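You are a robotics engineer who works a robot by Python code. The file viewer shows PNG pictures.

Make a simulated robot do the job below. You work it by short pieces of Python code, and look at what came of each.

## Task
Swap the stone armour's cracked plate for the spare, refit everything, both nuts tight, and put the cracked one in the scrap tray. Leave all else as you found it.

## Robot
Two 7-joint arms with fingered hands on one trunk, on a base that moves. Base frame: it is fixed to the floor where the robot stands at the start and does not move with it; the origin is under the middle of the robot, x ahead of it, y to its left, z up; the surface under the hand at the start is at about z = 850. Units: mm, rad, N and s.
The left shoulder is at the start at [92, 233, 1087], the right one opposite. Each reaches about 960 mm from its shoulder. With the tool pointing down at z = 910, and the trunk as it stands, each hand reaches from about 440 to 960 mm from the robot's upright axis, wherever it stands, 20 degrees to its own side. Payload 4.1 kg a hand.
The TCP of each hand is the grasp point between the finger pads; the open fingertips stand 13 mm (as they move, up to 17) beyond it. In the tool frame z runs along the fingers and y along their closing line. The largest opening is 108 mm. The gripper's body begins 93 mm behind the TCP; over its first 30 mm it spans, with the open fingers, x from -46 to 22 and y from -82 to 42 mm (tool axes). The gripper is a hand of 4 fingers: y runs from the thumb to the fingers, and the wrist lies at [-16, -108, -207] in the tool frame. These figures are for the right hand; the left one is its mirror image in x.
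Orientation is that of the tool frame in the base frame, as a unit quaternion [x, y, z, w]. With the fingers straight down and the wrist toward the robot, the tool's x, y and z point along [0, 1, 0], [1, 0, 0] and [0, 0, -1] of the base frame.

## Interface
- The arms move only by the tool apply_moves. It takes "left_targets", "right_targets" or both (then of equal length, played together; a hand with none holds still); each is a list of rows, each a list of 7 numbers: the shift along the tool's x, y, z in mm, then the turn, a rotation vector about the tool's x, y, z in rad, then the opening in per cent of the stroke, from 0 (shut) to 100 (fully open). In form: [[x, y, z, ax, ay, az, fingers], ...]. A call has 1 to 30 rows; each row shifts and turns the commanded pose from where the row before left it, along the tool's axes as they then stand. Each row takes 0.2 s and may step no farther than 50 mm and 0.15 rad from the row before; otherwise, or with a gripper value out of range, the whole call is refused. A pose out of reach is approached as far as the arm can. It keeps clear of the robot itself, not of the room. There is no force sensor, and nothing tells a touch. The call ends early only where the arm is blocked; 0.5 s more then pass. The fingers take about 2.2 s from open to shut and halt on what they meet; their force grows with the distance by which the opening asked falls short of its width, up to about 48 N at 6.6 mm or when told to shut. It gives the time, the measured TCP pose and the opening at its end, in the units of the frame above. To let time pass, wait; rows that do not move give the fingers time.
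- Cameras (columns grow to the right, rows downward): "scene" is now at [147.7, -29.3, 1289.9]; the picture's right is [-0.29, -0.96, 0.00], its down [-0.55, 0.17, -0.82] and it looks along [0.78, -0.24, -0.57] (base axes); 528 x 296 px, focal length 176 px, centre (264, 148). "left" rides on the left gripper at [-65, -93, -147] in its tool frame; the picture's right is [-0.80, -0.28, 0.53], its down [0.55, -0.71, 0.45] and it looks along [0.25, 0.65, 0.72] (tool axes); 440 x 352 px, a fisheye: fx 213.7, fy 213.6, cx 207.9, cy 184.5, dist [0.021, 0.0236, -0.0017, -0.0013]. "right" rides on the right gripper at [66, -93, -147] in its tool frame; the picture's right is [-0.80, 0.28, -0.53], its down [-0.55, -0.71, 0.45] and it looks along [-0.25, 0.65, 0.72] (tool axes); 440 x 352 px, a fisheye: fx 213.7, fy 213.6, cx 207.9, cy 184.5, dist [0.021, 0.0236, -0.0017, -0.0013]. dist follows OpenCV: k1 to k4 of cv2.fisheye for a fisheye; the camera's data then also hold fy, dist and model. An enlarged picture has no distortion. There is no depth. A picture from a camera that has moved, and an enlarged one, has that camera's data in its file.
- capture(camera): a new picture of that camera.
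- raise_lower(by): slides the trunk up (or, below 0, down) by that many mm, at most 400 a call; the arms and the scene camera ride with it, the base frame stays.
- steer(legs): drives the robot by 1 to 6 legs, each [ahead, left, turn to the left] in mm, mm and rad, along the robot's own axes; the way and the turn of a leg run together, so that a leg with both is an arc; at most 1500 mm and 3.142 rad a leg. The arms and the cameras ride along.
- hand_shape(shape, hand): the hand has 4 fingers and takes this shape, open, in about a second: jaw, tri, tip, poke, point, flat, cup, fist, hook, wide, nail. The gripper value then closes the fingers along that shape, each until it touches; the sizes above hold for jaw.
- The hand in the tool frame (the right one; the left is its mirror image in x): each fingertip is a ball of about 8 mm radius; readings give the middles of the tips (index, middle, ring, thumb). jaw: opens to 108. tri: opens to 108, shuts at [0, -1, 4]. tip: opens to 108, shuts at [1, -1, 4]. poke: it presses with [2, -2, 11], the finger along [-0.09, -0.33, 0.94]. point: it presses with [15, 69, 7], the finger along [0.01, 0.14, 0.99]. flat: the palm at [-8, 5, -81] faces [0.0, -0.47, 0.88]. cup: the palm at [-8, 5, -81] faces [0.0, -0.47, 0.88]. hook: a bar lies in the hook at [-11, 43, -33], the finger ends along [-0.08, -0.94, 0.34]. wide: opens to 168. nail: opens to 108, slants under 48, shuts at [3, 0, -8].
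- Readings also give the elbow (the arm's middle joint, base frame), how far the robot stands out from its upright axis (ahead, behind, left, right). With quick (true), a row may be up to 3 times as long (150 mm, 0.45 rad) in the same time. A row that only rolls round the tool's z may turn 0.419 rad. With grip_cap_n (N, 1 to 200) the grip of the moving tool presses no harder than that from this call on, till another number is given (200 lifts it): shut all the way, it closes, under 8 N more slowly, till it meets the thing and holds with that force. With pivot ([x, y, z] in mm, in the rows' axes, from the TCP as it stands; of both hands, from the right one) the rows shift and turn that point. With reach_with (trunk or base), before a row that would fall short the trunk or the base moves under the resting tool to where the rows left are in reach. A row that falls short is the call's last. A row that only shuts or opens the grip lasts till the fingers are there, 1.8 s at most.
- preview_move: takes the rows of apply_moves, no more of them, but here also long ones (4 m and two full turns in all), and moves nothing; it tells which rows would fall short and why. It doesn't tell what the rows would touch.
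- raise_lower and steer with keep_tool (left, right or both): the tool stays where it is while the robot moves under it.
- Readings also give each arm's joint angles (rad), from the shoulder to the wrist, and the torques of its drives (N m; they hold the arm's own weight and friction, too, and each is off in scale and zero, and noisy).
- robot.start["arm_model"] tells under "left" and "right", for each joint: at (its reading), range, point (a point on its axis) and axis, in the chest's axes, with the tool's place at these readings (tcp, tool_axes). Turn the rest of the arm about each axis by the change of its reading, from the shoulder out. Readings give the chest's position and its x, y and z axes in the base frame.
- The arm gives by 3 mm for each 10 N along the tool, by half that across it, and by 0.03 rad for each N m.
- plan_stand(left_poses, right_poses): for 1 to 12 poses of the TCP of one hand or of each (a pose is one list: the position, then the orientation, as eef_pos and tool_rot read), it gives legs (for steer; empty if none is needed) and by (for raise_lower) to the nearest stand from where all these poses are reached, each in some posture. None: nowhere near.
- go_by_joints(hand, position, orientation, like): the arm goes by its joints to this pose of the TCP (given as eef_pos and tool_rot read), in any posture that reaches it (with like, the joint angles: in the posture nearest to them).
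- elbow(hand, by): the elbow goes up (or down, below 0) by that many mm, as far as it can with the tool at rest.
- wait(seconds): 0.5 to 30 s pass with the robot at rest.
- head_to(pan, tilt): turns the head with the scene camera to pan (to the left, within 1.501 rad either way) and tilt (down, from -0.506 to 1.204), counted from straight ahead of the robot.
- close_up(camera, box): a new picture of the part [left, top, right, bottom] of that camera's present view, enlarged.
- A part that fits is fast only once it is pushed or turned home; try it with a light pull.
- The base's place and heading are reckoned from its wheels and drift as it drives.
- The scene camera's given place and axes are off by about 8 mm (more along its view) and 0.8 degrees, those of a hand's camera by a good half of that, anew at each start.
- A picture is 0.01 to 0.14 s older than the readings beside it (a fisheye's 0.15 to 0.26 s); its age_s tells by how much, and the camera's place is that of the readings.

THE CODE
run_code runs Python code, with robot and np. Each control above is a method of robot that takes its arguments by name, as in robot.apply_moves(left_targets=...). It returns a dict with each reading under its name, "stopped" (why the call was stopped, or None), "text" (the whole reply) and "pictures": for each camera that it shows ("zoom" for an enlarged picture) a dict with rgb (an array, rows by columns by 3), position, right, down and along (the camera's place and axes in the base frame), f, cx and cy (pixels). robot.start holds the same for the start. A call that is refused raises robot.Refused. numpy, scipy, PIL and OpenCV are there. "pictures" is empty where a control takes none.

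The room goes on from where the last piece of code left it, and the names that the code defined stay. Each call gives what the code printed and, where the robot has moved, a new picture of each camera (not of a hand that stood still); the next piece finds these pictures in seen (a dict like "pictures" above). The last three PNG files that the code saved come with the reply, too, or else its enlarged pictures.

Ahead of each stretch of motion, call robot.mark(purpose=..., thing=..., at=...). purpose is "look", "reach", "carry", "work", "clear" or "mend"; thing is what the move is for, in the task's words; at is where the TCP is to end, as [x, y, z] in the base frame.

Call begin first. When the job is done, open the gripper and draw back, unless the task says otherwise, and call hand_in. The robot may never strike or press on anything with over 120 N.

Request:
begin()

```text
The code runs in /workdir/runs/start0.
time: 0.0
left_eef_pos: [615.6, 120.6, 1091.3]
left_tool_rot: [0.707, 0.707, -0.001, -0.001]
left_width: 107.5
left_shape: jaw
left_fingertips: [[-9.4, 61.0, 4.2], [9.6, 60.6, 4.6], [27.2, 62.2, 0.4], [6.7, -61.0, 2.2]]
left_joint angles: [1.471, 0.906, -0.791, 2.086, 1.222, -1.852, 1.339]
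left_joint torques: [22.26, 6.23, 9.45, -1.19, -1.78, 0.32, 0.08]
left_elbow: [417.8, 425.6, 1133.2]
right_eef_pos: [552.9, -351.6, 992.2]
right_tool_rot: [0.707, 0.707, 0.001, -0.001]
right_width: 107.4
right_shape: jaw
right_fingertips: [[9.2, 61.2, 4.4], [-10.0, 62.9, 4.3], [-27.4, 61.6, -0.1], [-7.7, -61.4, 2.7]]
right_joint angles: [0.805, 1.438, -0.302, 1.957, -1.812, 1.489, -2.489]
right_joint torques: [15.31, 12.43, 8.59, -0.9, 0.32, -0.82, 0.12]
right_elbow: [227.8, -593.2, 1087.1]
trunk travel left (down, up): [-575.0, 365.0]
robot x, y, heading: [0.4, -2.7, -0.002]
stands out: [698.0, 289.0, 503.0, 672.0]
chest position: [5.0, -1.1, 1067.2]
chest axes: [[1.0, 0.0, -0.0039], [0.0, 1.0, 0.001], [0.0039, -0.001, 1.0]]
head pan, tilt: [-0.293, 0.607]
at 0 s; pictures: scene, right, left
```

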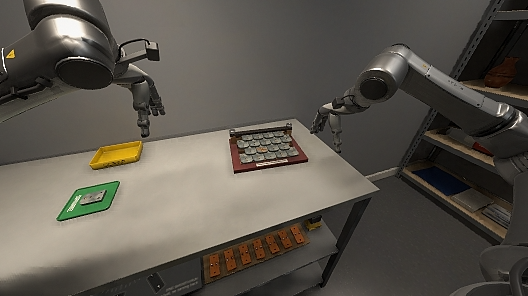

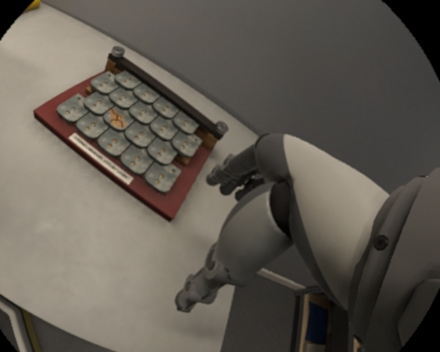

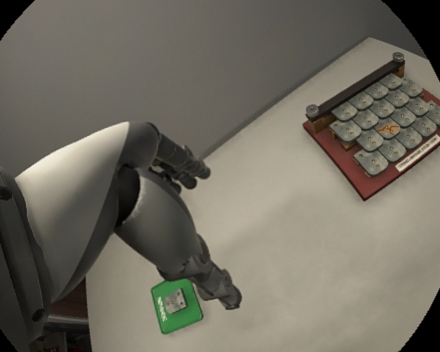

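```python
print(robot.start.keys())
print(robot.start['arm_model'])
r=robot.close_up(camera='scene', box=[220,110,320,180])
print(r['text'])
r=robot.close_up(camera='right', box=[20,30,240,230])
r=robot.close_up(camera='left', box=[290,40,440,210])
```

```text
dict_keys(['stopped', 'text', 'time', 'left_eef_pos', 'left_tool_rot', 'left_width', 'left_shape', 'left_fingertips', 'left_joint angles', 'left_joint torques', 'left_elbow', 'right_eef_pos', 'right_tool_rot', 'right_width', 'right_shape', 'right_fingertips', 'right_joint angles', 'right_joint torques', 'right_elbow', 'trunk travel left (down, up)', 'robot x, y, heading', 'stands out', 'chest position', 'chest axes', 'head pan, tilt', 'pictures', 'arm_model'])
{'left': {'at': [1.47044, 0.90617, -0.79081, 2.08654, 1.22138, -1.85092, 1.33954], 'range': [[-1.15192, 2.96706], [-0.40143, 2.56563], [-2.56563, 2.56563], [0.03491, 2.51327], [-2.86234, 2.86234], [-2.00713, 2.00713], [-3.00197, 3.00197]], 'point': [[65.8, 166.8, 0.4], [87.4, 234.6, 19.1], [181.3, 299.9, 29.7], [415.2, 428.6, 68.9], [445.7, 333.7, 116.1], [497.8, 138.8, 234.1], [531.2, 138.7, 190.4]], 'axis': [[0.0011, -0.9556, -0.2945], [0.0965, -0.2931, 0.9512], [-0.8174, -0.5687, -0.0923], [0.3309, -0.3322, -0.8833], [-0.0072, 0.9351, -0.3544], [-0.7734, -0.2299, -0.5908], [-0.6072, 0.0007, 0.7945]], 'slides': [False, False, False, False, False, False, False], 'tcp': [607.4, 122.4, 27.9], 'tool_axes': [[0.0, 1.0, -0.001], [1.0, 0.0001, 0.0068], [0.0068, -0.001, -1.0]]}, 'right': {'at': [0.80407, 1.43867, -0.30177, 1.95651, -1.81148, 1.48842, -2.48866], 'range': [[-1.15192, 2.96706], [-0.40143, 2.56563], [-2.56563, 2.56563], [0.03491, 2.51327], [-2.86234, 2.86234], [-2.00713, 2.00713], [-3.00197, 3.00197]], 'point': [[65.8, -164.6, 0.7], [81.5, -236.2, 7.2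], [116.1, -345.7, 6.4], [223.9, -592.8, 18.5], [314.6, -553.4, 67.4], [435.5, -365.6, 136.3], [468.8, -365.6, 92.6]], 'axis': [[-0.0012, -0.955, 0.2965], [-0.6911, -0.2135, -0.6905], [0.3017, -0.9534, -0.0071], [-0.4218, -0.1401, 0.8958], [0.6787, 0.6063, 0.4144], [-0.4833, 0.7936, -0.3695], [0.607, -0.0004, -0.7947]], 'slides': [False, False, False, False, False, False, False], 'tcp': [545.0, -349.5, -69.9], 'tool_axes': [[-0.0006, 1.0, -0.001], [1.0, 0.0006, 0.0065], [0.0065, -0.001, -1.0]]}}
4.23 times; it has an f, cx and cy of its own
at 0 s; pictures: 002_zoom.png, 003_zoom.png, 004_zoom.png
```

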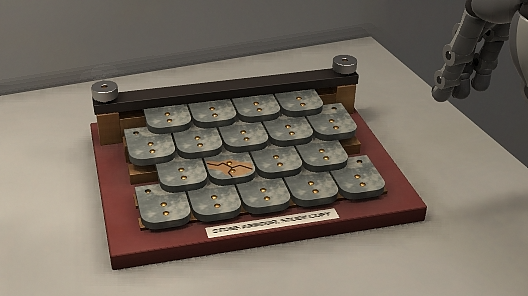

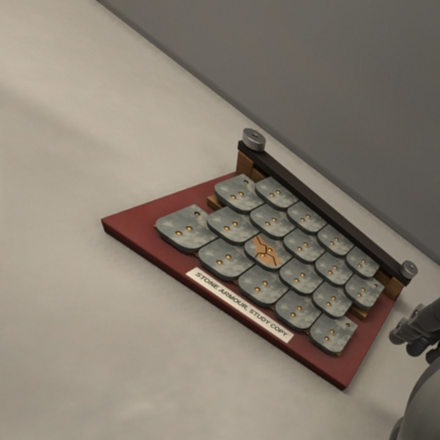

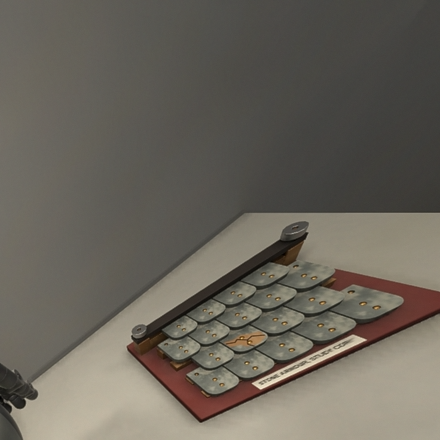

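```python
import cv2
from PIL import Image
def save(im,name,s=1):
    a=im['rgb'] if isinstance(im,dict) else im
    if s!=1: a=cv2.resize(a,None,fx=s,fy=s,interpolation=cv2.INTER_CUBIC)
    Image.fromarray(a).save(name)
def zoom(cam,box):
    return robot.close_up(camera=cam,box=box)['pictures']['zoom']
z1=zoom('scene',[225,115,310,165]); 
z2=zoom('scene',[50,170,130,225]);
z3=zoom('scene',[80,130,160,180]);
for z in (z1,z2,z3): print({k:v for k,v in z.items() if k!='rgb'}, z['rgb'].shape)
save(z1,'a.png',2.5);save(z2,'b.png',2);save(z3,'c.png',2)
print({k:v for k,v in robot.start['pictures']['right'].items() if k!='rgb'})
```

```text
{'position': array([ 147.7,  -29.3, 1289.9]), 'right': array([-2.886e-01, -9.574e-01,  1.000e-04]), 'down': array([-0.5498,  0.1656, -0.8187]), 'along': array([ 0.7838, -0.2364, -0.5742]), 'f': 1042.3, 'cx': 243.3, 'cy': 195.4, 'age_s': 0.03} (296, 528, 3)
{'position': array([ 147.7,  -29.3, 1289.9]), 'right': array([-2.886e-01, -9.574e-01,  1.000e-04]), 'down': array([-0.5498,  0.1656, -0.8187]), 'along': array([ 0.7838, -0.2364, -0.5742]), 'f': 947.5, 'cx': 1200.4, 'cy': -118.4, 'age_s': 0.03} (296, 528, 3)
{'position': array([ 147.7,  -29.3, 1289.9]), 'right': array([-2.886e-01, -9.574e-01,  1.000e-04]), 'down': array([-0.5498,  0.1656, -0.8187]), 'along': array([ 0.7838, -0.2364, -0.5742]), 'f': 1042.3, 'cx': 1116.5, 'cy': 106.6, 'age_s': 0.03} (296, 528, 3)
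{'position': array([ 458.9, -286.6, 1139.4]), 'right': array([ 0.2845, -0.7988,  0.53  ]), 'down': array([-0.7053, -0.5489, -0.4486]), 'along': array([ 0.6493, -0.2462, -0.7196]), 'f': 213.7, 'cx': 207.9, 'cy': 184.5, 'fy': 213.6, 'dist': array([ 0.021 ,  0.0236, -0.0017, -0.0013]), 'model': 'fisheye', 'age_s': 0.232}
at 0 s; pictures: a.png, b.png, c.png
```

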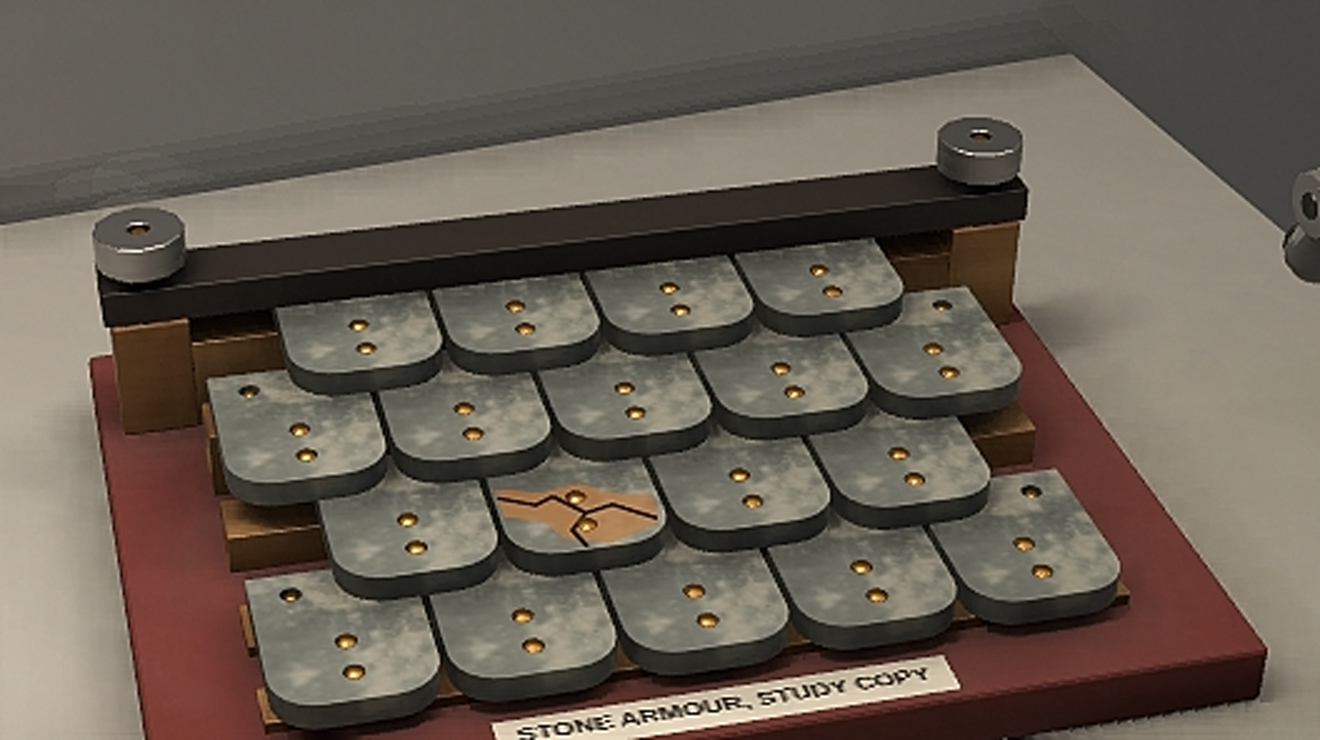

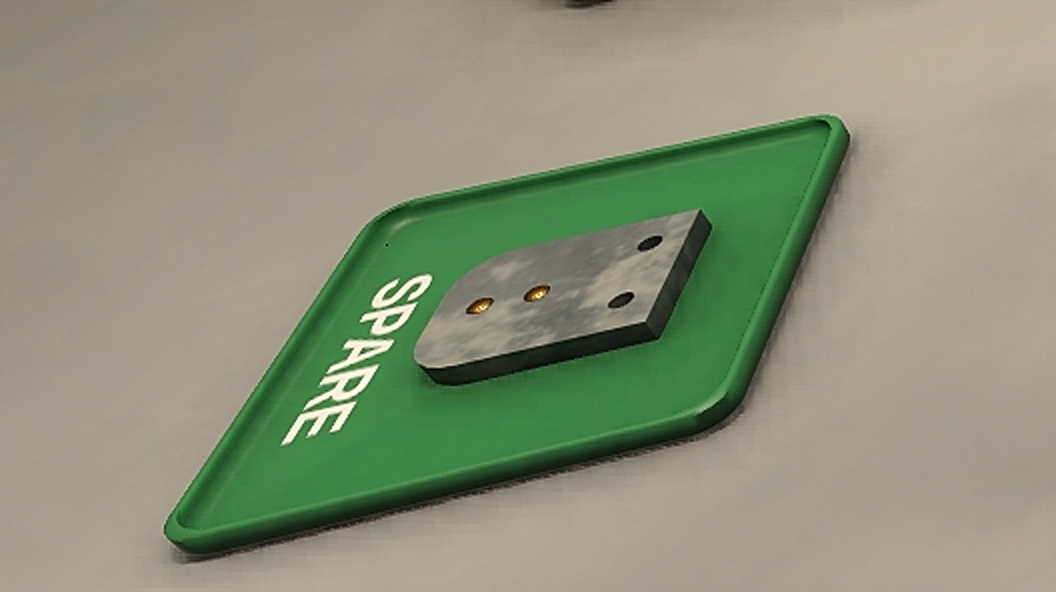

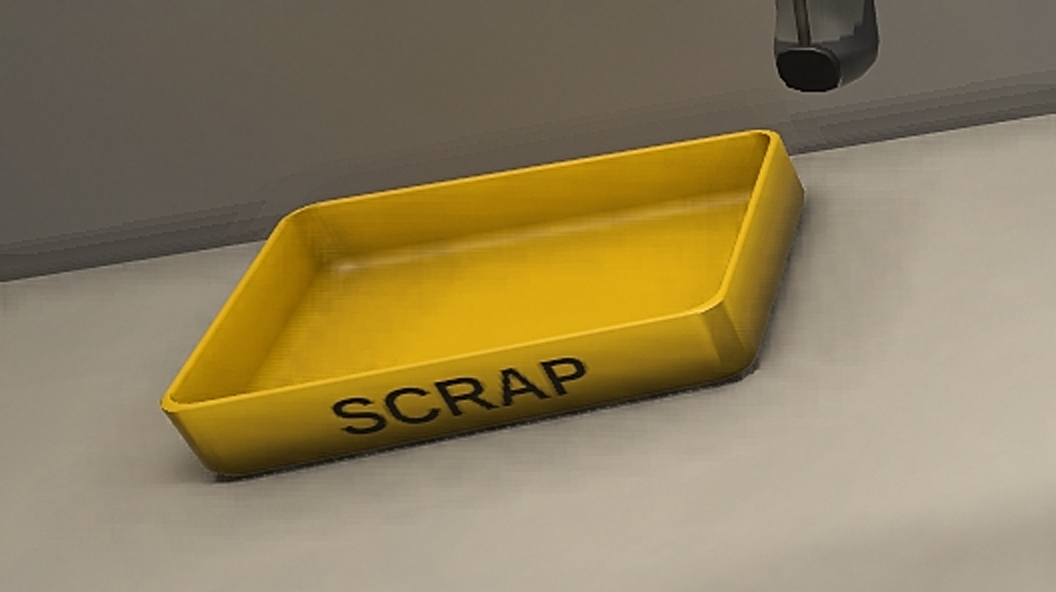

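```python
import pickle,os
from scipy.spatial.transform import Rotation as Rot
from scipy.optimize import least_squares
np.set_printoptions(precision=2,suppress=True,linewidth=160)
def ray(c,u,v):
    x=(u-c['cx'])/c['f']; y=(v-c['cy'])/c.get('fy',c['f'])
    if c.get('model')=='fisheye':
        rd=np.hypot(x,y); th=rd; k=c['dist']
        for _ in range(20):
            th=rd/(1+k[0]*th**2+k[1]*th**4+k[2]*th**6+k[3]*th**8)
        d=np.array([x/rd*np.sin(th),y/rd*np.sin(th),np.cos(th)]) if rd>0 else np.array([0,0,1.])
    else: d=np.array([x,y,1.])
    w=d[0]*np.array(c['right'])+d[1]*np.array(c['down'])+d[2]*np.array(c['along'])
    return np.array(c['position'],float),w/np.linalg.norm(w)
def proj(c,P):
    P=np.atleast_2d(P)-np.array(c['position'])
    X=P@np.array(c['right']);Y=P@np.array(c['down']);Z=P@np.array(c['along'])
    if c.get('model')=='fisheye':
        r=np.hypot(X,Y); th=np.arctan2(r,Z);k=c['dist']
        rd=th*(1+k[0]*th**2+k[1]*th**4+k[2]*th**6+k[3]*th**8)
        x=X/r*rd;y=Y/r*rd
    else: x=X/Z;y=Y/Z
    return np.stack([c['cx']+c['f']*x,c['cy']+c.get('fy',c['f'])*y],1)
def onz(c,u,v,z):
    p,d=ray(c,u,v); return p+d*(z-p[2])/d[2]
def tri(obs):
    A=np.zeros((3,3));b=np.zeros(3);R=[ray(*o) for o in obs]
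    for p,d in R:
        M=np.eye(3)-np.outer(d,d);A+=M;b+=M@p
    X=np.linalg.solve(A,b)
    return X,[round(float(np.linalg.norm(np.cross(X-p,d))),1) for p,d in R]
zr1=zoom('right',[30,50,150,170]); zr2=zoom('right',[110,90,230,220]); 
zl1=zoom('left',[300,50,440,200])
save(zr1,'a.png',2.5);save(zr2,'b.png',2.5);save(zl1,'c.png',2.5)
for z in (zr1,zr2,zl1): print({k:v for k,v in z.items() if k!='rgb'}, z['rgb'].shape)
```

```text
{'position': array([ 458.9, -286.6, 1139.4]), 'right': array([ 0.28, -0.8 ,  0.53]), 'down': array([-0.71, -0.55, -0.45]), 'along': array([ 0.65, -0.25, -0.72]), 'f': 454.0, 'cx': 566.0, 'cy': 449.7, 'age_s': 0.232} (440, 440, 3)
{'position': array([ 458.9, -286.6, 1139.4]), 'right': array([ 0.28, -0.8 ,  0.53]), 'down': array([-0.71, -0.55, -0.45]), 'along': array([ 0.65, -0.25, -0.72]), 'f': 642.1, 'cx': 352.5, 'cy': 324.5, 'age_s': 0.232} (440, 440, 3)
{'position': array([ 524.6,   56.9, 1237.5]), 'right': array([-0.28, -0.8 , -0.53]), 'down': array([-0.71,  0.55, -0.45]), 'along': array([ 0.65,  0.25, -0.72]), 'f': 194.8, 'cx': 21.9, 'cy': 417.7, 'age_s': 0.176} (440, 440, 3)
at 0 s; pictures: a.png, b.png, c.png
```

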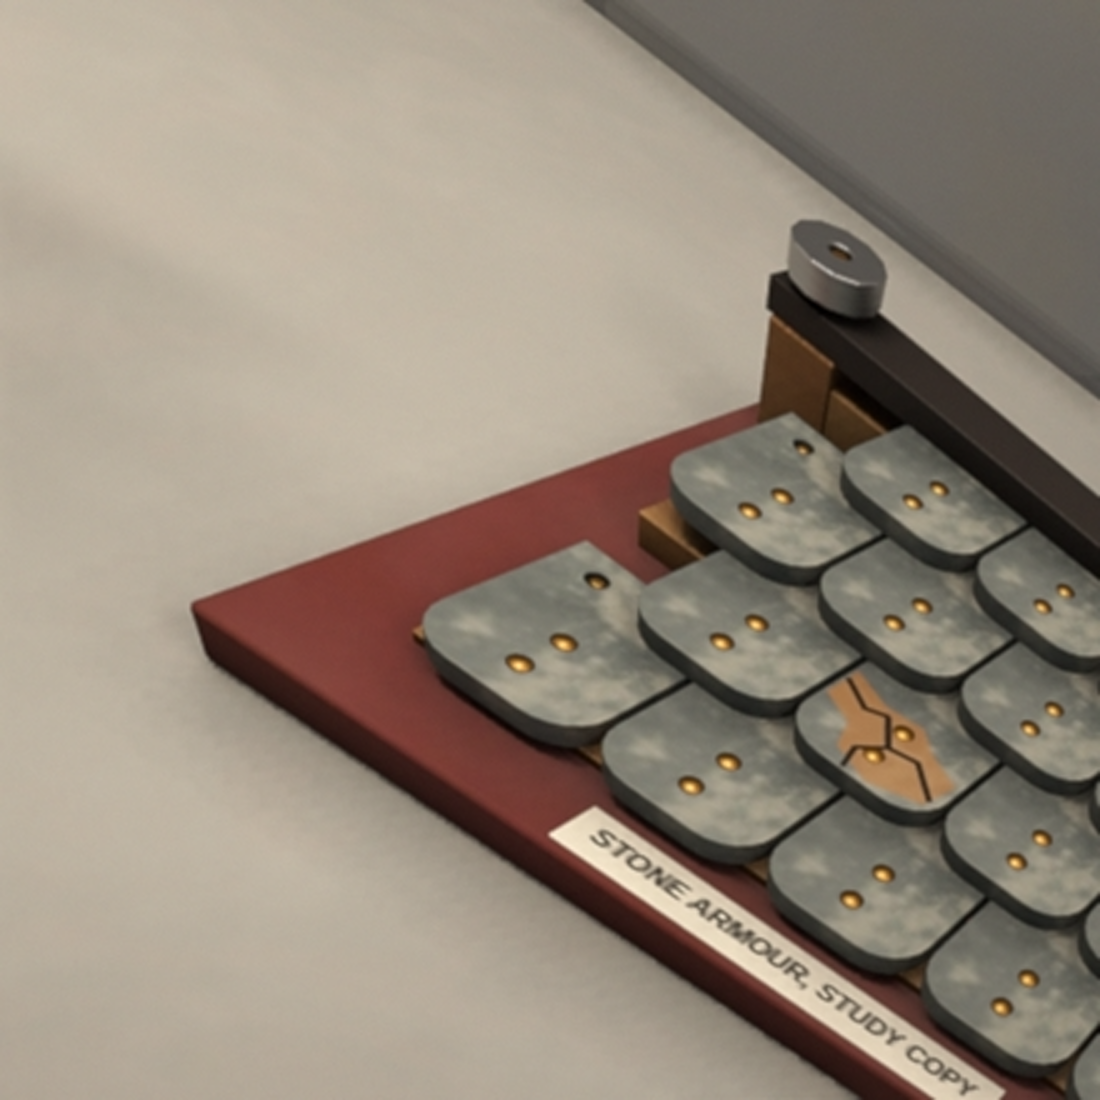

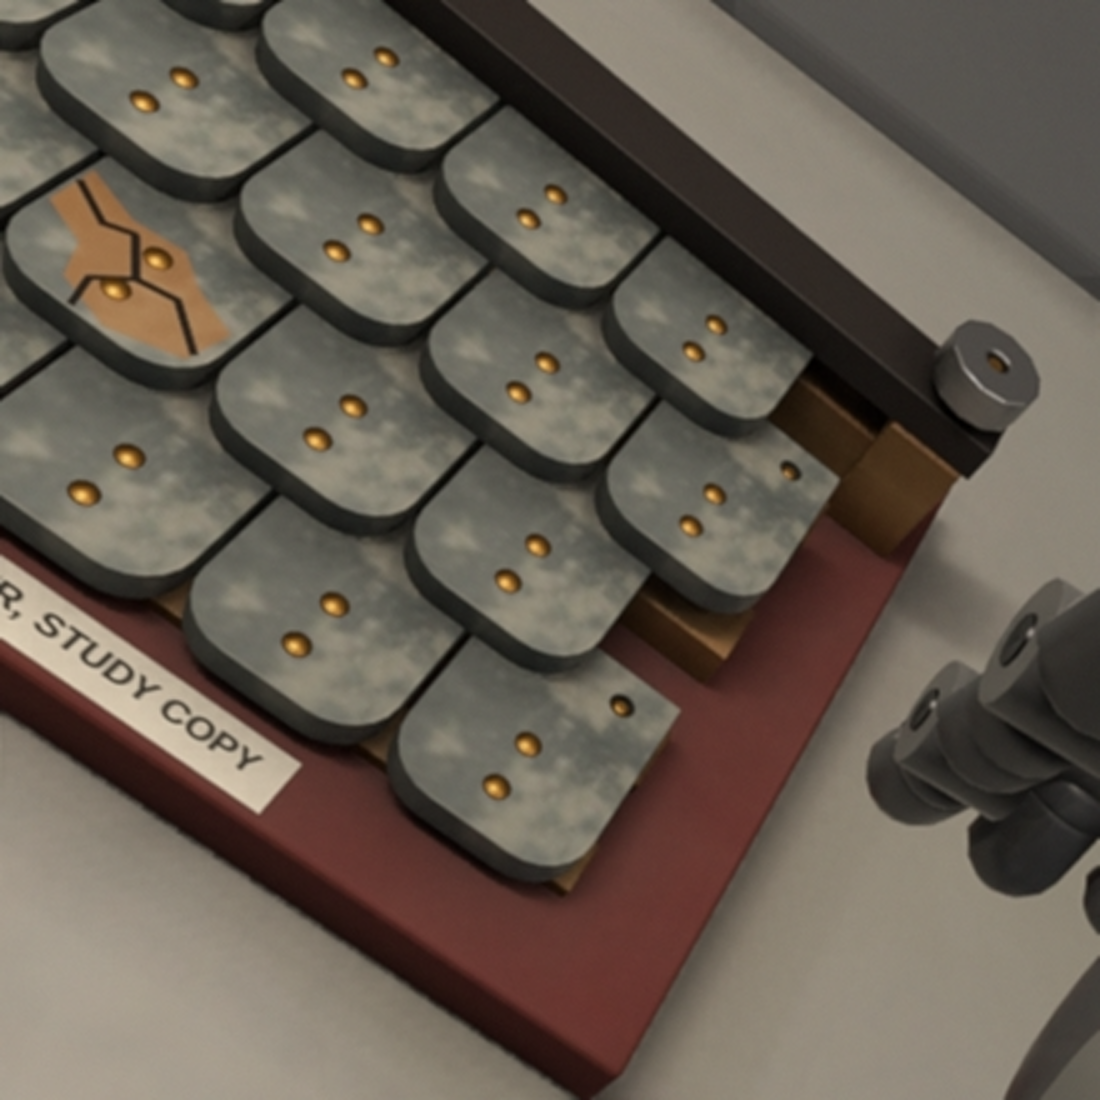

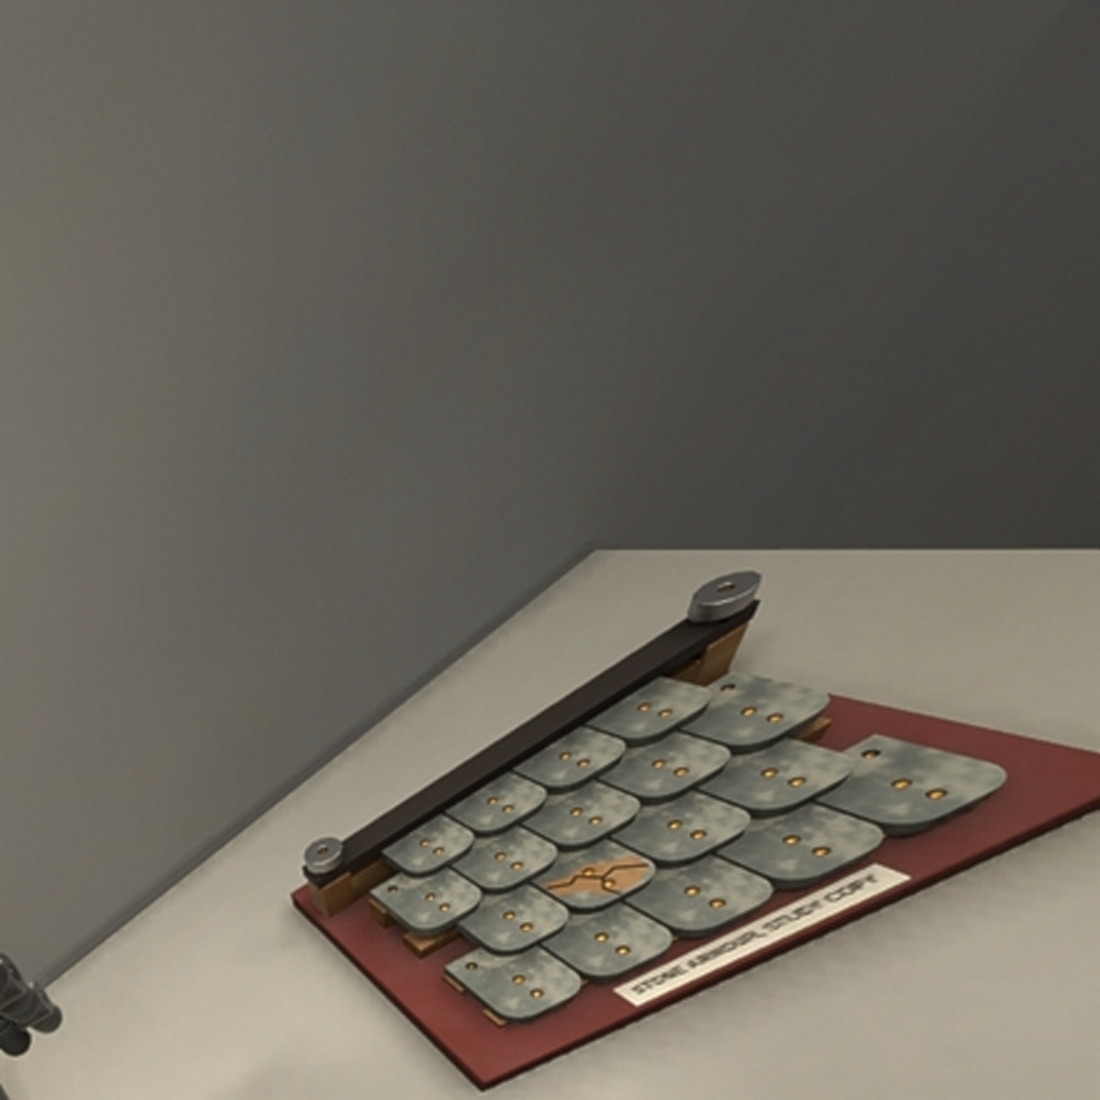

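```python
def studs(c,amin=3,amax=400):
    a=c['rgb'].astype(float)
    s=(a[...,0]-a[...,2])
    m=((s>55)&(a[...,1]>0.55*a[...,0])&(a[...,0]>100)).astype(np.uint8)
    n,lab,st,cen=cv2.connectedComponentsWithStats(m)
    out=[]
    for i in range(1,n):
        if amin<=st[i,4]<=amax:
            w=(s-40)*(lab==i); yy,xx=np.mgrid[:a.shape[0],:a.shape[1]]
            out.append(((w*xx).sum()/w.sum(),(w*yy).sum()/w.sum()))
    return np.array(out)
def snap(c,pts,s=2.5,R=4):
    S=studs(c); out=[]
    for p in pts:
        p=(np.array(p)+.5)/s-.5; d=np.linalg.norm(S-p,axis=1)
        out.append(S[d.argmin()] if d.min()<R else p)
    return out
# (row, col): back stud, front stud
sc={(0,0):[(345,641),(353,672)],(0,1):[(522,616),(533,646)],(0,2):[(693,591),(707,620)],(0,3):[(860,567),(877,595)],(0,4):[(1023,544),(1042,572)],
(1,0):[(407,520),(416,547)],(1,2):[(738,475),(752,501)],(1,3):[(898,454),(914,479)],
(2,0):[(300,429),(307,455)],(2,1):[(464,408),(473,433)],(2,2):[(624,388),(635,412)],(2,3):[(781,368),(794,392)],(2,4):[(933,349),(948,372)],
(3,0):[(358,325),(366,348)],(3,1):[(515,306),(525,329)],(3,2):[(669,288),(681,310)],(3,3):[(819,270),(833,291)]}
ra={(0,0):[(562,643),(519,663)],(0,1):[(728,762),(691,786)],(0,2):[(883,874),(851,900)],(0,3):[(1028,979),(1002,1007)],(1,0):[(756,623),(721,642)],(1,2):[(1041,839),(1016,861)],(2,0):[(782,496),(749,511)],(2,1):[(922,606),(893,623)],(2,2):[(1053,710),(1029,729)],(3,0):[(938,489),(912,502)],(3,1):[(1065,591),(1042,607)]}
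rb={(0,2):[(129,456),(84,493)],(0,3):[(334,605),(296,644)],(0,4):[(527,744),(496,787)],(1,2):[(352,406),(317,439)],(1,3):[(537,546),(508,581)],(2,1):[(183,78),(144,102)],(2,2):[(370,224),(336,251)],(2,3):[(546,363),(517,392)],(2,4):[(714,494),(690,526)],(3,1):[(385,57),(354,79)],(3,2):[(555,195),(528,219)],(3,3):[(716,325),(694,352)]}
la={(0,0):[(519,980),(537,994)],(0,1):[(602,938),(623,951)],(0,2):[(694,891),(717,903)],(0,3):[(792,841),(821,851)],(0,4):[(901,785),(936,793)],(1,0):[(511,916),(526,927)],(1,2):[(675,825),(698,834)],(1,3):[(769,774),(795,781)],(2,0):[(431,898),(444,907)],(2,1):[(502,857),(517,865)],(2,2):[(577,812),(595,820)],(2,3):[(660,764),(680,771)],(2,4):[(750,712),(774,717)],(3,0):[(426,843),(438,851)],(3,1):[(493,802),(507,808)],(3,2):[(566,756),(583,762)],(3,3):[(644,707),(665,713)]}
OBS=[]
for cam,c,D in (('s',z1,sc),('r',zr1,ra),('r',zr2,rb),('l',zl1,la)):
    for k,p in D.items():
        q=snap(c,p,R=2.)
        for j in (0,1): OBS.append((cam,c,k,j,q[j]))
for k in sc:
    for j in (0,1):
        o=[(c,*q) for cam,c,kk,jj,q in OBS if kk==k and jj==j]
        print(k,j,*tri(o))
```

```text
(0, 0) 0 [ 669.22 -119.39  875.94] [3.6, 1.3, 4.2]
(0, 0) 1 [ 656.13 -118.72  876.04] [3.6, 1.2, 4.1]
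(0, 1) 0 [ 666.3  -165.24  876.49] [3.7, 1.5, 4.6]
(0, 1) 1 [ 653.13 -164.58  876.71] [3.8, 1.4, 4.5]
(0, 2) 0 [ 662.97 -210.96  876.79] [3.6, 1.2, 1.1, 5.1]
(0, 2) 1 [ 649.97 -210.21  876.97] [3.6, 1.1, 1.1, 4.9]
(0, 3) 0 [ 659.77 -256.38  877.62] [3.7, 1.3, 1.2, 5.4]
(0, 3) 1 [ 647.03 -255.63  877.48] [3.5, 1.2, 1.2, 5.3]
(0, 4) 0 [ 657.58 -301.97  877.9 ] [3.9, 1.7, 5.3]
(0, 4) 1 [ 644.51 -301.18  878.05] [3.8, 1.6, 5.2]
(1, 0) 0 [ 705.54 -144.27  884.23] [3.6, 1.5, 4.3]
(1, 0) 1 [ 692.71 -143.68  884.17] [3.5, 1.6, 4.4]
(1, 2) 0 [ 699.48 -235.74  884.82] [3.5, 1.4, 1.4, 5.5]
(1, 2) 1 [ 686.44 -235.03  884.85] [3.5, 1.3, 1.3, 5.4]
(1, 3) 0 [ 696.92 -281.38  885.42] [3.8, 1.9, 5.4]
(1, 3) 1 [ 683.92 -280.64  885.54] [3.8, 1.9, 5.3]
(2, 0) 0 [ 745.08 -123.31  891.78] [3.4, 1.4, 4.1]
(2, 0) 1 [ 732.37 -122.68  891.9 ] [3.6, 1.7, 4.6]
(2, 1) 0 [ 741.5  -169.28  892.09] [3.6, 1.1, 1.1, 4.8]
(2, 1) 1 [ 729.08 -168.6   892.01] [3.6, 1.4, 1.4, 5.6]
(2, 2) 0 [ 738.99 -214.94  892.34] [3.5, 1.4, 1.5, 5.5]
(2, 2) 1 [ 726.06 -214.29  892.49] [3.5, 1.5, 1.5, 5.7]
(2, 3) 0 [ 736.79 -260.7   892.8 ] [3.8, 2.0, 5.4]
(2, 3) 1 [ 723.57 -259.92  892.99] [3.8, 2.0, 5.3]
(2, 4) 0 [ 733.82 -306.23  893.15] [3.8, 2.1, 5.5]
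(2, 4) 1 [ 720.69 -305.51  893.38] [3.9, 2.1, 5.6]
(3, 0) 0 [ 781.55 -148.31  899.98] [3.7, 1.6, 4.7]
(3, 0) 1 [ 769.29 -147.49  899.83] [3.6, 1.9, 4.9]
(3, 1) 0 [ 778.55 -194.02  899.85] [3.4, 1.2, 1.3, 5.0]
(3, 1) 1 [ 766.34 -193.41  899.71] [3.4, 1.6, 1.7, 6.0]
(3, 2) 0 [ 775.87 -239.88  900.74] [3.9, 2.0, 5.4]
(3, 2) 1 [ 763.53 -239.41  900.55] [4.0, 2.2, 5.8]
(3, 3) 0 [ 773.64 -285.68  900.74] [4.1, 2.2, 6.0]
(3, 3) 1 [ 760.41 -284.92  900.95] [3.9, 2.2, 5.8]
at 0 s; pictures: none, as the robot has not moved
```

```python
NR=[5,4,5,4]
def corr(c,e):
    # apply mount error e (t in cam axes, rotvec in cam axes)
    M=np.array([c['right'],c['down'],c['along']]).T
    U,_,Vt=np.linalg.svd(M);M=U@Vt
    d=dict(c); d['position']=np.array(c['position'])+M@e[:3]
    M2=M@Rot.from_rotvec(e[3:]).as_matrix()
    d['right'],d['down'],d['along']=M2.T
    return d
def A2W(g,p):
    p=np.array(p,float); return g[:3]+Rot.from_euler('z',g[3]).apply(p)
def W2A(g,p):
    return Rot.from_euler('z',-g[3]).apply(np.array(p,float)-g[:3])
def studA(g,k,j):
    r,i=k
    return np.array([r*g[5]-j*g[7],-(i-(NR[r]-1)/2)*g[4],r*g[6]])
CI={'s':0,'r':1,'l':2}
def fit(OBS,x0=None,extra=None):
    if x0 is None: x0=np.r_[np.zeros(18),663,-211,877,-0.065,46,38,8,13]
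    groups={}
    for cam,c,k,j,q in OBS: groups.setdefault(id(c),(cam,c,[]))[2].append((k,j,q))
    def res(x):
        g=x[18:]; out=[]
        for cam,c,L in groups.values():
            cc=corr(c,x[6*CI[cam]:6*CI[cam]+6])
            P=A2W(g,[studA(g,k,j) for k,j,q in L])
            out.append(((proj(cc,P)-np.array([q for k,j,q in L]))/0.5).ravel())
        out.append(x[:3]/5);out.append(x[3:6]/0.008)
        for o in (6,12): out.append(x[o:o+3]/2.8);out.append(x[o+3:o+6]/0.0045)
        if extra: out.append(extra(x))
        return np.concatenate(out)
    s=least_squares(res,x0,loss='soft_l1',x_scale=np.r_[[1,1,1,.003,.003,.003]*3,1,1,1,.003,.1,.1,.1,.1])
    return s
s=fit(OBS);X=s.x;g=X[18:]
print(X[:18].reshape(3,6)*[1,1,1,57.3,57.3,57.3]);print(g,g[3]*57.3,np.sqrt(np.mean(s.fun**2)))
def C(c,cam): return corr(c,X[6*CI[cam]:6*CI[cam]+6])
def U(p,s=2.5): return (np.array(p)+.5)/s-.5
Z1=C(z1,'s');RA=C(zr1,'r');RB=C(zr2,'r');LA=C(zl1,'l')
def T(name,*o):
    P,e=tri([(c,*U(p)) for c,p in o]);print(name,P,W2A(g,P),e);return P
T('nutL top',(Z1,(139,229)),(RA,(839,251)),(LA,(322,850)))
T('nutR top',(Z1,(980,135)),(RB,(997,361)),(LA,(726,587)))
T('hole00',(Z1,(290,595)),(RA,(596,580)),(LA,(471,966)))
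T('hole04',(Z1,(1031,491)),(RB,(622,705)),(LA,(870,753)))
T('hole20',(Z1,(248,391)),(RA,(802,447)),(LA,(392,889)))
T('corner00',(Z1,(245,580)),(RA,(586,540)),(LA,(444,970)))
T('corner04',(Z1,(1056,469)),(RB,(681,711)),(LA,(868,734)))
T('corner20',(Z1,(207,378)),(RA,(792,412)),(LA,(370,892)))
T('corner24',(Z1,(965,286)),(RB,(840,479)))
T('board FR top',(Z1,(1266,652)),(RB,(620,1072)))
T('board FL top',(RA,(192,606)),(LA,(483,1085)))
T('board BL top',(Z1,(91,358)),(LA,(293,898)))
T('bar FL top',(Z1,(103,295)),(RA,(771,275)))
T('bar FL bot',(Z1,(106,325)),(RA,(768,308)))
T('bar FR bot',(Z1,(1026,218)),(RB,(968,477)))
T('post L FL bot',(Z1,(125,433)),(LA,(329,916)))
T('batten1 FR top',(Z1,(1035,432)),(RB,(722,660)))
T('batten1 FR bot',(Z1,(1032,461)),(RB,(711,680)))
T('batten1 FL top',(Z1,(227,541)),(RA,(640,512)))
```

```text
[[-0.07  4.38  1.45  0.6   0.25 -0.12]
 [ 4.11 -1.15 -2.68 -0.06 -0.11 -0.14]
 [ 0.5   1.37  2.05 -0.05 -0.11  0.3 ]]
[ 664.28 -211.52  876.55   -0.06   46.06   38.08    8.09   13.01] -3.174621327652586 0.306389232224235
nutL top [811.08 -92.15 926.35] [139.96 127.32  49.8 ] [0.5, 0.3, 0.3]
nutR top [ 796.88 -346.19  926.66] [ 139.85 -127.12   50.11] [0.1, 0.1, 0.0]
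hole00 [ 693.28 -109.67  876.72] [ 23.31 103.31   0.17] [0.1, 0.1, 0.1]
hole04 [ 682.05 -315.91  876.83] [  23.53 -103.24    0.28] [0.1, 0.1, 0.0]
hole20 [ 769.44 -113.79  892.76] [ 99.59 103.41  16.21] [0.1, 0.2, 0.1]
corner00 [702.31 -99.   876.48] [ 31.74 114.45  -0.07] [0.9, 0.9, 1.7]
corner04 [ 692.5  -328.24  874.85] [  34.64 -114.98   -1.7 ] [0.4, 0.6, 0.5]
corner20 [ 778.82 -103.65  893.05] [108.39 114.05  16.5 ] [0.4, 0.3, 0.6]
corner24 [ 767.75 -331.79  892.16] [ 109.97 -114.35   15.61] [0.0, 0.0]
board FR top [ 614.99 -354.23  861.99] [ -41.31 -145.22  -14.56] [0.3, 0.3]
board FL top [629.09 -64.2  862.37] [-43.3  145.15 -14.18] [1.0, 1.0]
board BL top [839.11 -75.27 868.18] [167.01 145.73  -8.37] [1.7, 1.7]
bar FL top [800.57 -79.5  912.34] [128.77 139.37  35.79] [0.1, 0.1]
bar FL bot [801.27 -79.39 902.  ] [129.46 139.52  25.45] [0.1, 0.1]
bar FR bot [ 784.89 -358.32  902.73] [ 128.55 -139.89   26.18] [0.3, 0.3]
post L FL bot [801.02 -81.46 865.43] [129.33 137.44 -11.11] [0.5, 0.5]
batten1 FR top [ 710.62 -330.29  875.79] [  52.84 -116.01   -0.76] [0.1, 0.1]
batten1 FR bot [ 715.02 -332.44  862.82] [  57.36 -117.92  -13.73] [0.4, 0.4]
batten1 FL top [724.14 -98.36 875.57] [ 53.5  116.3   -0.97] [0.3, 0.3]
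at 0 s; pictures: none, as the robot has not moved
```

```python
def ortho(c,z,xr,yr,ppm=10,frame=None,grid=10):
    # image: up = +x, left = +y, in armour frame (or the given frame)
    gg=g if frame is None else frame
    xs=np.arange(xr[1],xr[0],-1/ppm); ys=np.arange(yr[1],yr[0],-1/ppm)
    XX,YY=np.meshgrid(xs,ys,indexing='ij')
    P=A2W(gg,np.stack([XX.ravel(),YY.ravel(),np.full(XX.size,z)],1))
    uv=proj(c,P).reshape(*XX.shape,2).astype(np.float32)
    im=cv2.remap(c['rgb'],uv[...,0],uv[...,1],cv2.INTER_CUBIC)
    if grid:
        ov=im.copy()
        for x in np.arange(np.ceil(xr[0]/grid)*grid,xr[1],grid):
            r=int(round((xr[1]-x)*ppm));cv2.line(ov,(0,r),(im.shape[1],r),(0,255,255),1);cv2.putText(im,'%g'%x,(0,r-2),0,0.4,(255,255,0),1);cv2.putText(ov,'%g'%x,(0,r-2),0,0.4,(255,255,0),1)
        for y in np.arange(np.ceil(yr[0]/grid)*grid,yr[1],grid):
            r=int(round((yr[1]-y)*ppm));cv2.line(ov,(r,0),(r,im.shape[0]),(0,255,255),1);cv2.putText(im,'%g'%y,(r+2,10),0,0.4,(255,255,0),1);cv2.putText(ov,'%g'%y,(r+2,10),0,0.4,(255,255,0),1)
        im=cv2.addWeighted(im,0.7,ov,0.3,0)
    return im
W0=np.zeros(4)
save(np.hstack([ortho(RB,0,(-40,50),(-125,-60)),ortho(Z1,0,(-40,50),(-125,-60))]),'a.png')
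zl2=zoom('left',[140,268,215,343]); LB=C(zl2,'l'); Z2=C(z2,'s'); Z3=C(z3,'s')
save(zl2,'b.png',2)
print(studs(zl2),studs(z2))
print(onz(Z2,*U((538,294),2),860), onz(Z3,*U((480,290),2),852))
```

```text
[[216.31 173.66]
 [197.03 185.81]] [[268.68 146.83]
 [240.17 153.14]]
[636.83 366.29 860.  ] [879.24 382.2  852.  ]
at 0 s; pictures: a.png, b.png
```

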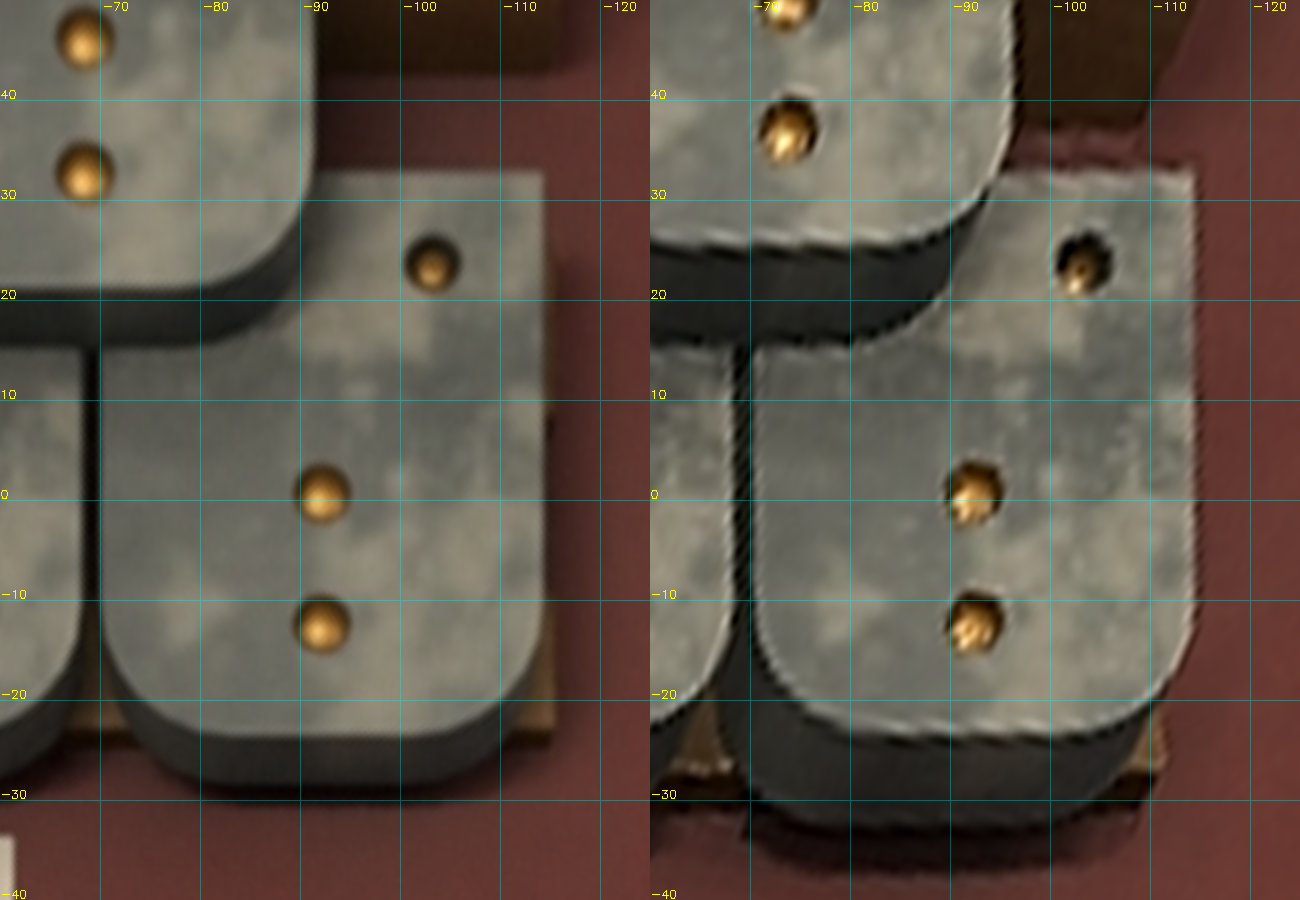

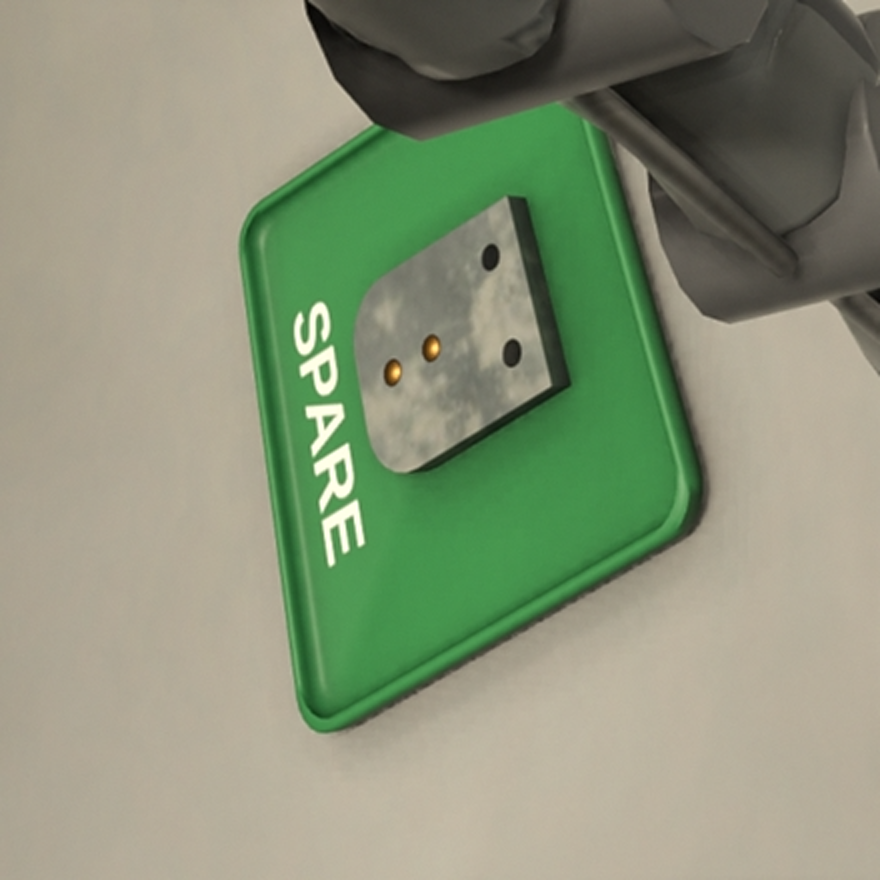

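```python
def T2(name,*o):
    P,e=tri([(c,*U(p,2)) for c,p in o]);print(name,P,e);return P
sb=tri([(LB,216.31,173.66),(Z2,268.68,146.83)]);sf=tri([(LB,197.03,185.81),(Z2,240.17,153.14)]);print(sb,sf)
h1=T2('h1',(LB,(490,257)),(Z2,(650,243)));h2=T2('h2',(LB,(512,353)),(Z2,(621,300)))
c1=T2('c1',(LB,(507,196)),(Z2,(700,209)));c2=T2('c2',(LB,(552,387)),(Z2,(646,321)))
T2('c1b',(LB,(525,197)),(Z2,(712,227)));T2('c2b',(LB,(571,383)),(Z2,(657,339)))
d=(h1+h2)/2-sf[0];print(np.degrees(np.arctan2(d[1],d[0])))
for p in [(165,405),(715,312),(775,132),(295,208)]: print('tray rim',onz(Z3,*U(p,2),880))
for p in [(222,478),(745,378)]: print('tray foot',onz(Z3,*U(p,2),850))
S0=C(robot.start['pictures']['scene'],'s')
for p in [(379,189),(296,119),(0,166),(85,291),(200,256)]: print('table',onz(S0,*p,850))

state=dict(robot.start)
def pose(h,st=None):
    st=st or state
    return np.array(st[h+'_eef_pos'],float),Rot.from_quat(st[h+'_tool_rot'])
RD=Rot.from_matrix(np.array([[0,1,0],[1,0,0],[0,0,-1.]]).T)
def Ryaw(deg): return Rot.from_euler('z',deg,degrees=True)*RD
def rel(p0,R0,p1,R1,w):
    return [*R0.inv().apply(p1-p0),*(R0.inv()*R1).as_rotvec(),w]
def prev(h,wps):
    p,R=pose(h);rows=[]
    for P,RR in wps:
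        rows.append([float(v) for v in rel(p,R,np.array(P,float),RR,50)]);p,R=np.array(P,float),RR
    return robot.preview_move(**{h+'_targets':rows})
r=prev('right',[((797,-346,925),Ryaw(0))]+[((797,-346,925),Ryaw(a)) for a in range(15,181,15)]);print(r['text'])
r=prev('right',[((797,-346,925),Ryaw(0))]+[((797,-346,925),Ryaw(-a)) for a in range(15,181,15)]);print(r['text'])
r=prev('left',[((811,-92,925),Ryaw(0))]+[((811,-92,925),Ryaw(a)) for a in range(15,181,15)]);print(r['text'])
r=prev('left',[((811,-92,925),Ryaw(0))]+[((811,-92,925),Ryaw(-a)) for a in range(15,181,15)]);print(r['text'])
print(r.keys())
```

```text
(array([637.39, 367.2 , 859.71]), [0.5, 0.5]) (array([636.59, 380.13, 859.8 ]), [0.5, 0.5])
h1 [649.88 345.14 860.  ] [0.6, 0.6]
h2 [627.77 343.66 860.17] [0.5, 0.5]
c1 [661.02 336.85 859.85] [0.5, 0.5]
c2 [617.08 333.83 860.35] [0.6, 0.6]
c1b [661.52 337.45 851.78] [0.5, 0.5]
c2b [618.06 334.92 851.89] [0.3, 0.3]
-86.42210911777856
tray rim [791.73 424.55 880.  ]
tray rim [796.93 279.61 880.  ]
tray rim [912.52 289.3  880.  ]
tray rim [904.33 433.53 880.  ]
tray foot [792.51 424.07 850.  ]
tray foot [801.66 282.85 850.  ]
table [ 418.86 -507.53  850.  ]
table [ 983.78 -478.31  850.  ]
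table [922.14 772.93 850.  ]
table [372.63 273.62 850.  ]
table [374.4   54.04 850.  ]
right hand would fall short: row 2, 3, 4, 5, 6, 7, 8, 9, 10, 11, 12, 13 (row 2: joint 7 at its end (1 is at the shoulder); short by 0.0 mm and 0.14 rad; no clear posture reaches the last pose from here; it does with the base 200.0 mm ahead and 0.0 to the left; with reach_with the robot looks for a place from which the rows are in reach)
right fingertips at the last pose, as now bent (base frame): [[735.0, -354.0, 923.0], [734.0, -335.0, 923.0], [734.0, -317.0, 927.0], [857.0, -338.0, 925.0]]
right hand would fall short: row 9, 10, 11, 12, 13 (row 9: joint 5 at its end (1 is at the shoulder); short by 0.0 mm and 0.279 rad; no clear posture reaches the last pose from here; it does with the base 200.0 mm ahead and 0.0 to the left; with reach_with the robot looks for a place from which the rows are in reach)
right fingertips at the last pose, as now bent (base frame): [[735.0, -354.0, 923.0], [734.0, -335.0, 923.0], [734.0, -317.0, 927.0], [857.0, -338.0, 925.0]]
left hand would fall short: row 4, 5, 6, 7, 8, 9, 10, 11, 12, 13 (row 4: the arm is stretched; short by 1.0 mm and 0.122 rad; no clear posture reaches the last pose from here; it does with the base 300.0 mm ahead and 0.0 to the left; with reach_with the robot looks for a place from which the rows are in reach)
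left fingertips at the last pose, as now bent (base frame): [[750.0, -82.0, 922.0], [750.0, -101.0, 922.0], [749.0, -119.0, 926.0], [872.0, -98.0, 924.0]]
left hand would fall short: row 6, 7, 8, 9, 10, 11, 12, 13 (row 6: the arm is stretched; short by 1.0 mm and 0.105 rad; no clear posture reaches the last pose from here; it does with the base 300.0 mm ahead and 0.0 to the left; with reach_with the robot looks for a place from which the rows are in reach)
left fingertips at the last pose, as now bent (base frame): [[750.0, -82.0, 922.0], [750.0, -101.0, 922.0], [749.0, -119.0, 926.0], [872.0, -98.0, 924.0]]
dict_keys(['stopped', 'text', 'left hand would fall short', 'left fingertips at the last pose, as now bent (base frame)', 'pictures'])
at 0 s; pictures: scene
```

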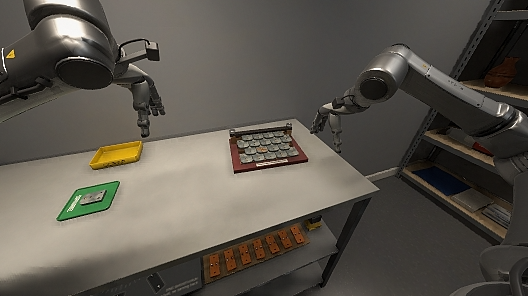

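```python
AM=robot.start['arm_model']
def rotm(a,t):
    K=np.array([[0,-a[2],a[1]],[a[2],0,-a[0]],[-a[1],a[0],0]]);return np.eye(3)+np.sin(t)*K+(1-np.cos(t))*K@K
def fk(h,q,chest=np.array([5,-1.1,1067.2]),CA=np.array(robot.start['chest axes']).T):
    m=AM[h];R=np.eye(3);t=np.zeros(3);pts=[];axs=[]
    for i in range(7):
        a=np.array(m['axis'][i]);a=a/np.linalg.norm(a);p=np.array(m['point'][i])
        pts.append(R@p+t);axs.append(R@a)
        Ri=rotm(a,q[i]-m['at'][i]);t=R@(p-Ri@p)+t;R=R@Ri
    P=R@np.array(m['tcp'])+t;Rt=R@np.array(m['tool_axes']).T
    return chest+CA@P,CA@Rt,np.array(pts)@CA.T+chest,np.array(axs)@CA.T
def ik(h,P,R,q0,chest=np.array([5,-1.1,1067.2]),it=60,mg=0.04):
    lo,hi=np.array(AM[h]['range']).T;lo=lo+mg;hi=hi-mg;q=np.clip(q0,lo,hi);Rm=R.as_matrix()
    for _ in range(it):
        p,Rt,pts,axs=fk(h,q,chest)
        e=np.r_[(P-p)/300,Rot.from_matrix(Rm@Rt.T).as_rotvec()]
        if np.linalg.norm(e)<1e-3:return q,True
        J=np.vstack([np.cross(axs,p-pts).T/300,axs.T])
        for k in range(3):
            dq=J.T@np.linalg.solve(J@J.T+1e-4*np.eye(6),e)
            bad=((q<=lo+1e-6)&(dq<0))|((q>=hi-1e-6)&(dq>0))
            if not bad.any():break
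            J[:,bad]=0
        n=np.abs(dq).max()
        if n>0.3:dq*=0.3/n
        q=np.clip(q+dq,lo,hi)
    return q,False
for h in ('left','right'): print(fk(h,robot.start[h+'_joint angles'])[0],robot.start[h+'_eef_pos'])
nutL=A2W(g,(139.9,127.2,50));nutR=A2W(g,(139.9,-127.2,50));print(nutL,nutR)
qR=np.array(robot.start['right_joint angles']);qL=np.array(robot.start['left_joint angles'])
qR2=qR.copy();qR2[4]+=np.pi;qR2[5]*=-1;qR2[6]+=np.pi
qL2=qL.copy();qL2[4]-=np.pi;qL2[5]*=-1;qL2[6]-=np.pi
def sweep(h,P,q0,chest=np.array([5,-1.1,1067.2]),a0=0,v=False):
    q,ok=ik(h,P,Ryaw(a0),q0,chest)
    if not ok:return None
    out=[]
    for sg in (-1,1):
        qq=q;a=a0
        while abs(a)<270:
            q2,ok=ik(h,P,Ryaw(a+sg*5),qq,chest,it=25)
            if not ok:break
            a+=sg*5;qq=q2
        out.append(a)
        if v:print('   ',a,qq,fk(h,qq,chest)[2][3])
    return out
for h,P,q0,n in (('right',nutR,qR,'R1 nutR'),('right',nutR,qR2,'R2 nutR'),('right',nutL,qR,'R1 nutL'),('right',nutL,qR2,'R2 nutL'),('left',nutL,qL,'L1 nutL'),('left',nutL,qL2,'L2 nutL')):
    print(n,sweep(h,P,q0,v=True))
```

```text
[ 612.47  121.42 1092.93] [615.6, 120.6, 1091.3]
[ 549.76 -350.22  994.95] [552.9, -351.6, 992.2]
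[811.01 -92.27 926.55] [ 796.92 -346.28  926.55]
    -100 [ 1.51  0.53 -0.68  0.41 -2.78  1.93 -1.49] [ 470.4  -298.55 1110.31]
    5 [ 1.26  1.04 -0.92  1.06 -1.8   1.12 -2.96] [ 382.57 -485.58 1083.51]
R1 nutR [-100, 5]
    -110 [ 1.58  0.4  -1.44  0.35  1.19 -1.9   2.08] [ 476.54 -238.13 1099.56]
    75 [ 1.46  0.68 -0.63  0.41  1.62 -1.64 -1.26] [ 455.37 -357.61 1107.83]
R2 nutR [-110, 75]
    -70 [ 1.63  0.21 -0.75  0.41 -2.7   1.81 -1.61] [ 470.04 -165.91 1114.79]
    20 [ 1.31  0.58 -0.67  1.   -2.13  1.28 -2.96] [ 459.68 -336.92 1040.53]
R1 nutL [-70, 20]
    -80 [ 1.68  0.07 -1.41  0.35  1.13 -1.8   1.93] [ 455.01 -105.39 1098.52]
    85 [ 1.55  0.37 -0.73  0.47  1.66 -1.52 -1.09] [ 476.35 -234.22 1105.03]
R2 nutL [-80, 85]
    -65 [ 1.6   0.18 -0.92  0.61  1.56 -1.17 -0.46] [ 468.72  155.09 1097.55]
    35 [ 1.71 -0.11 -1.23  0.4   0.92 -1.5   1.46] [ 427.63   44.41 1092.59]
L1 nutL [-65, 35]
    -25 [ 1.54  0.24 -0.83  0.62 -2.09  1.15 -2.95] [ 473.81  186.11 1082.71]
    25 [ 1.73  0.02 -0.95  0.29 -2.38  1.38 -2.09] [ 445.59   85.07 1126.68]
L2 nutL [-25, 25]
at 0 s; pictures: none, as the robot has not moved
```

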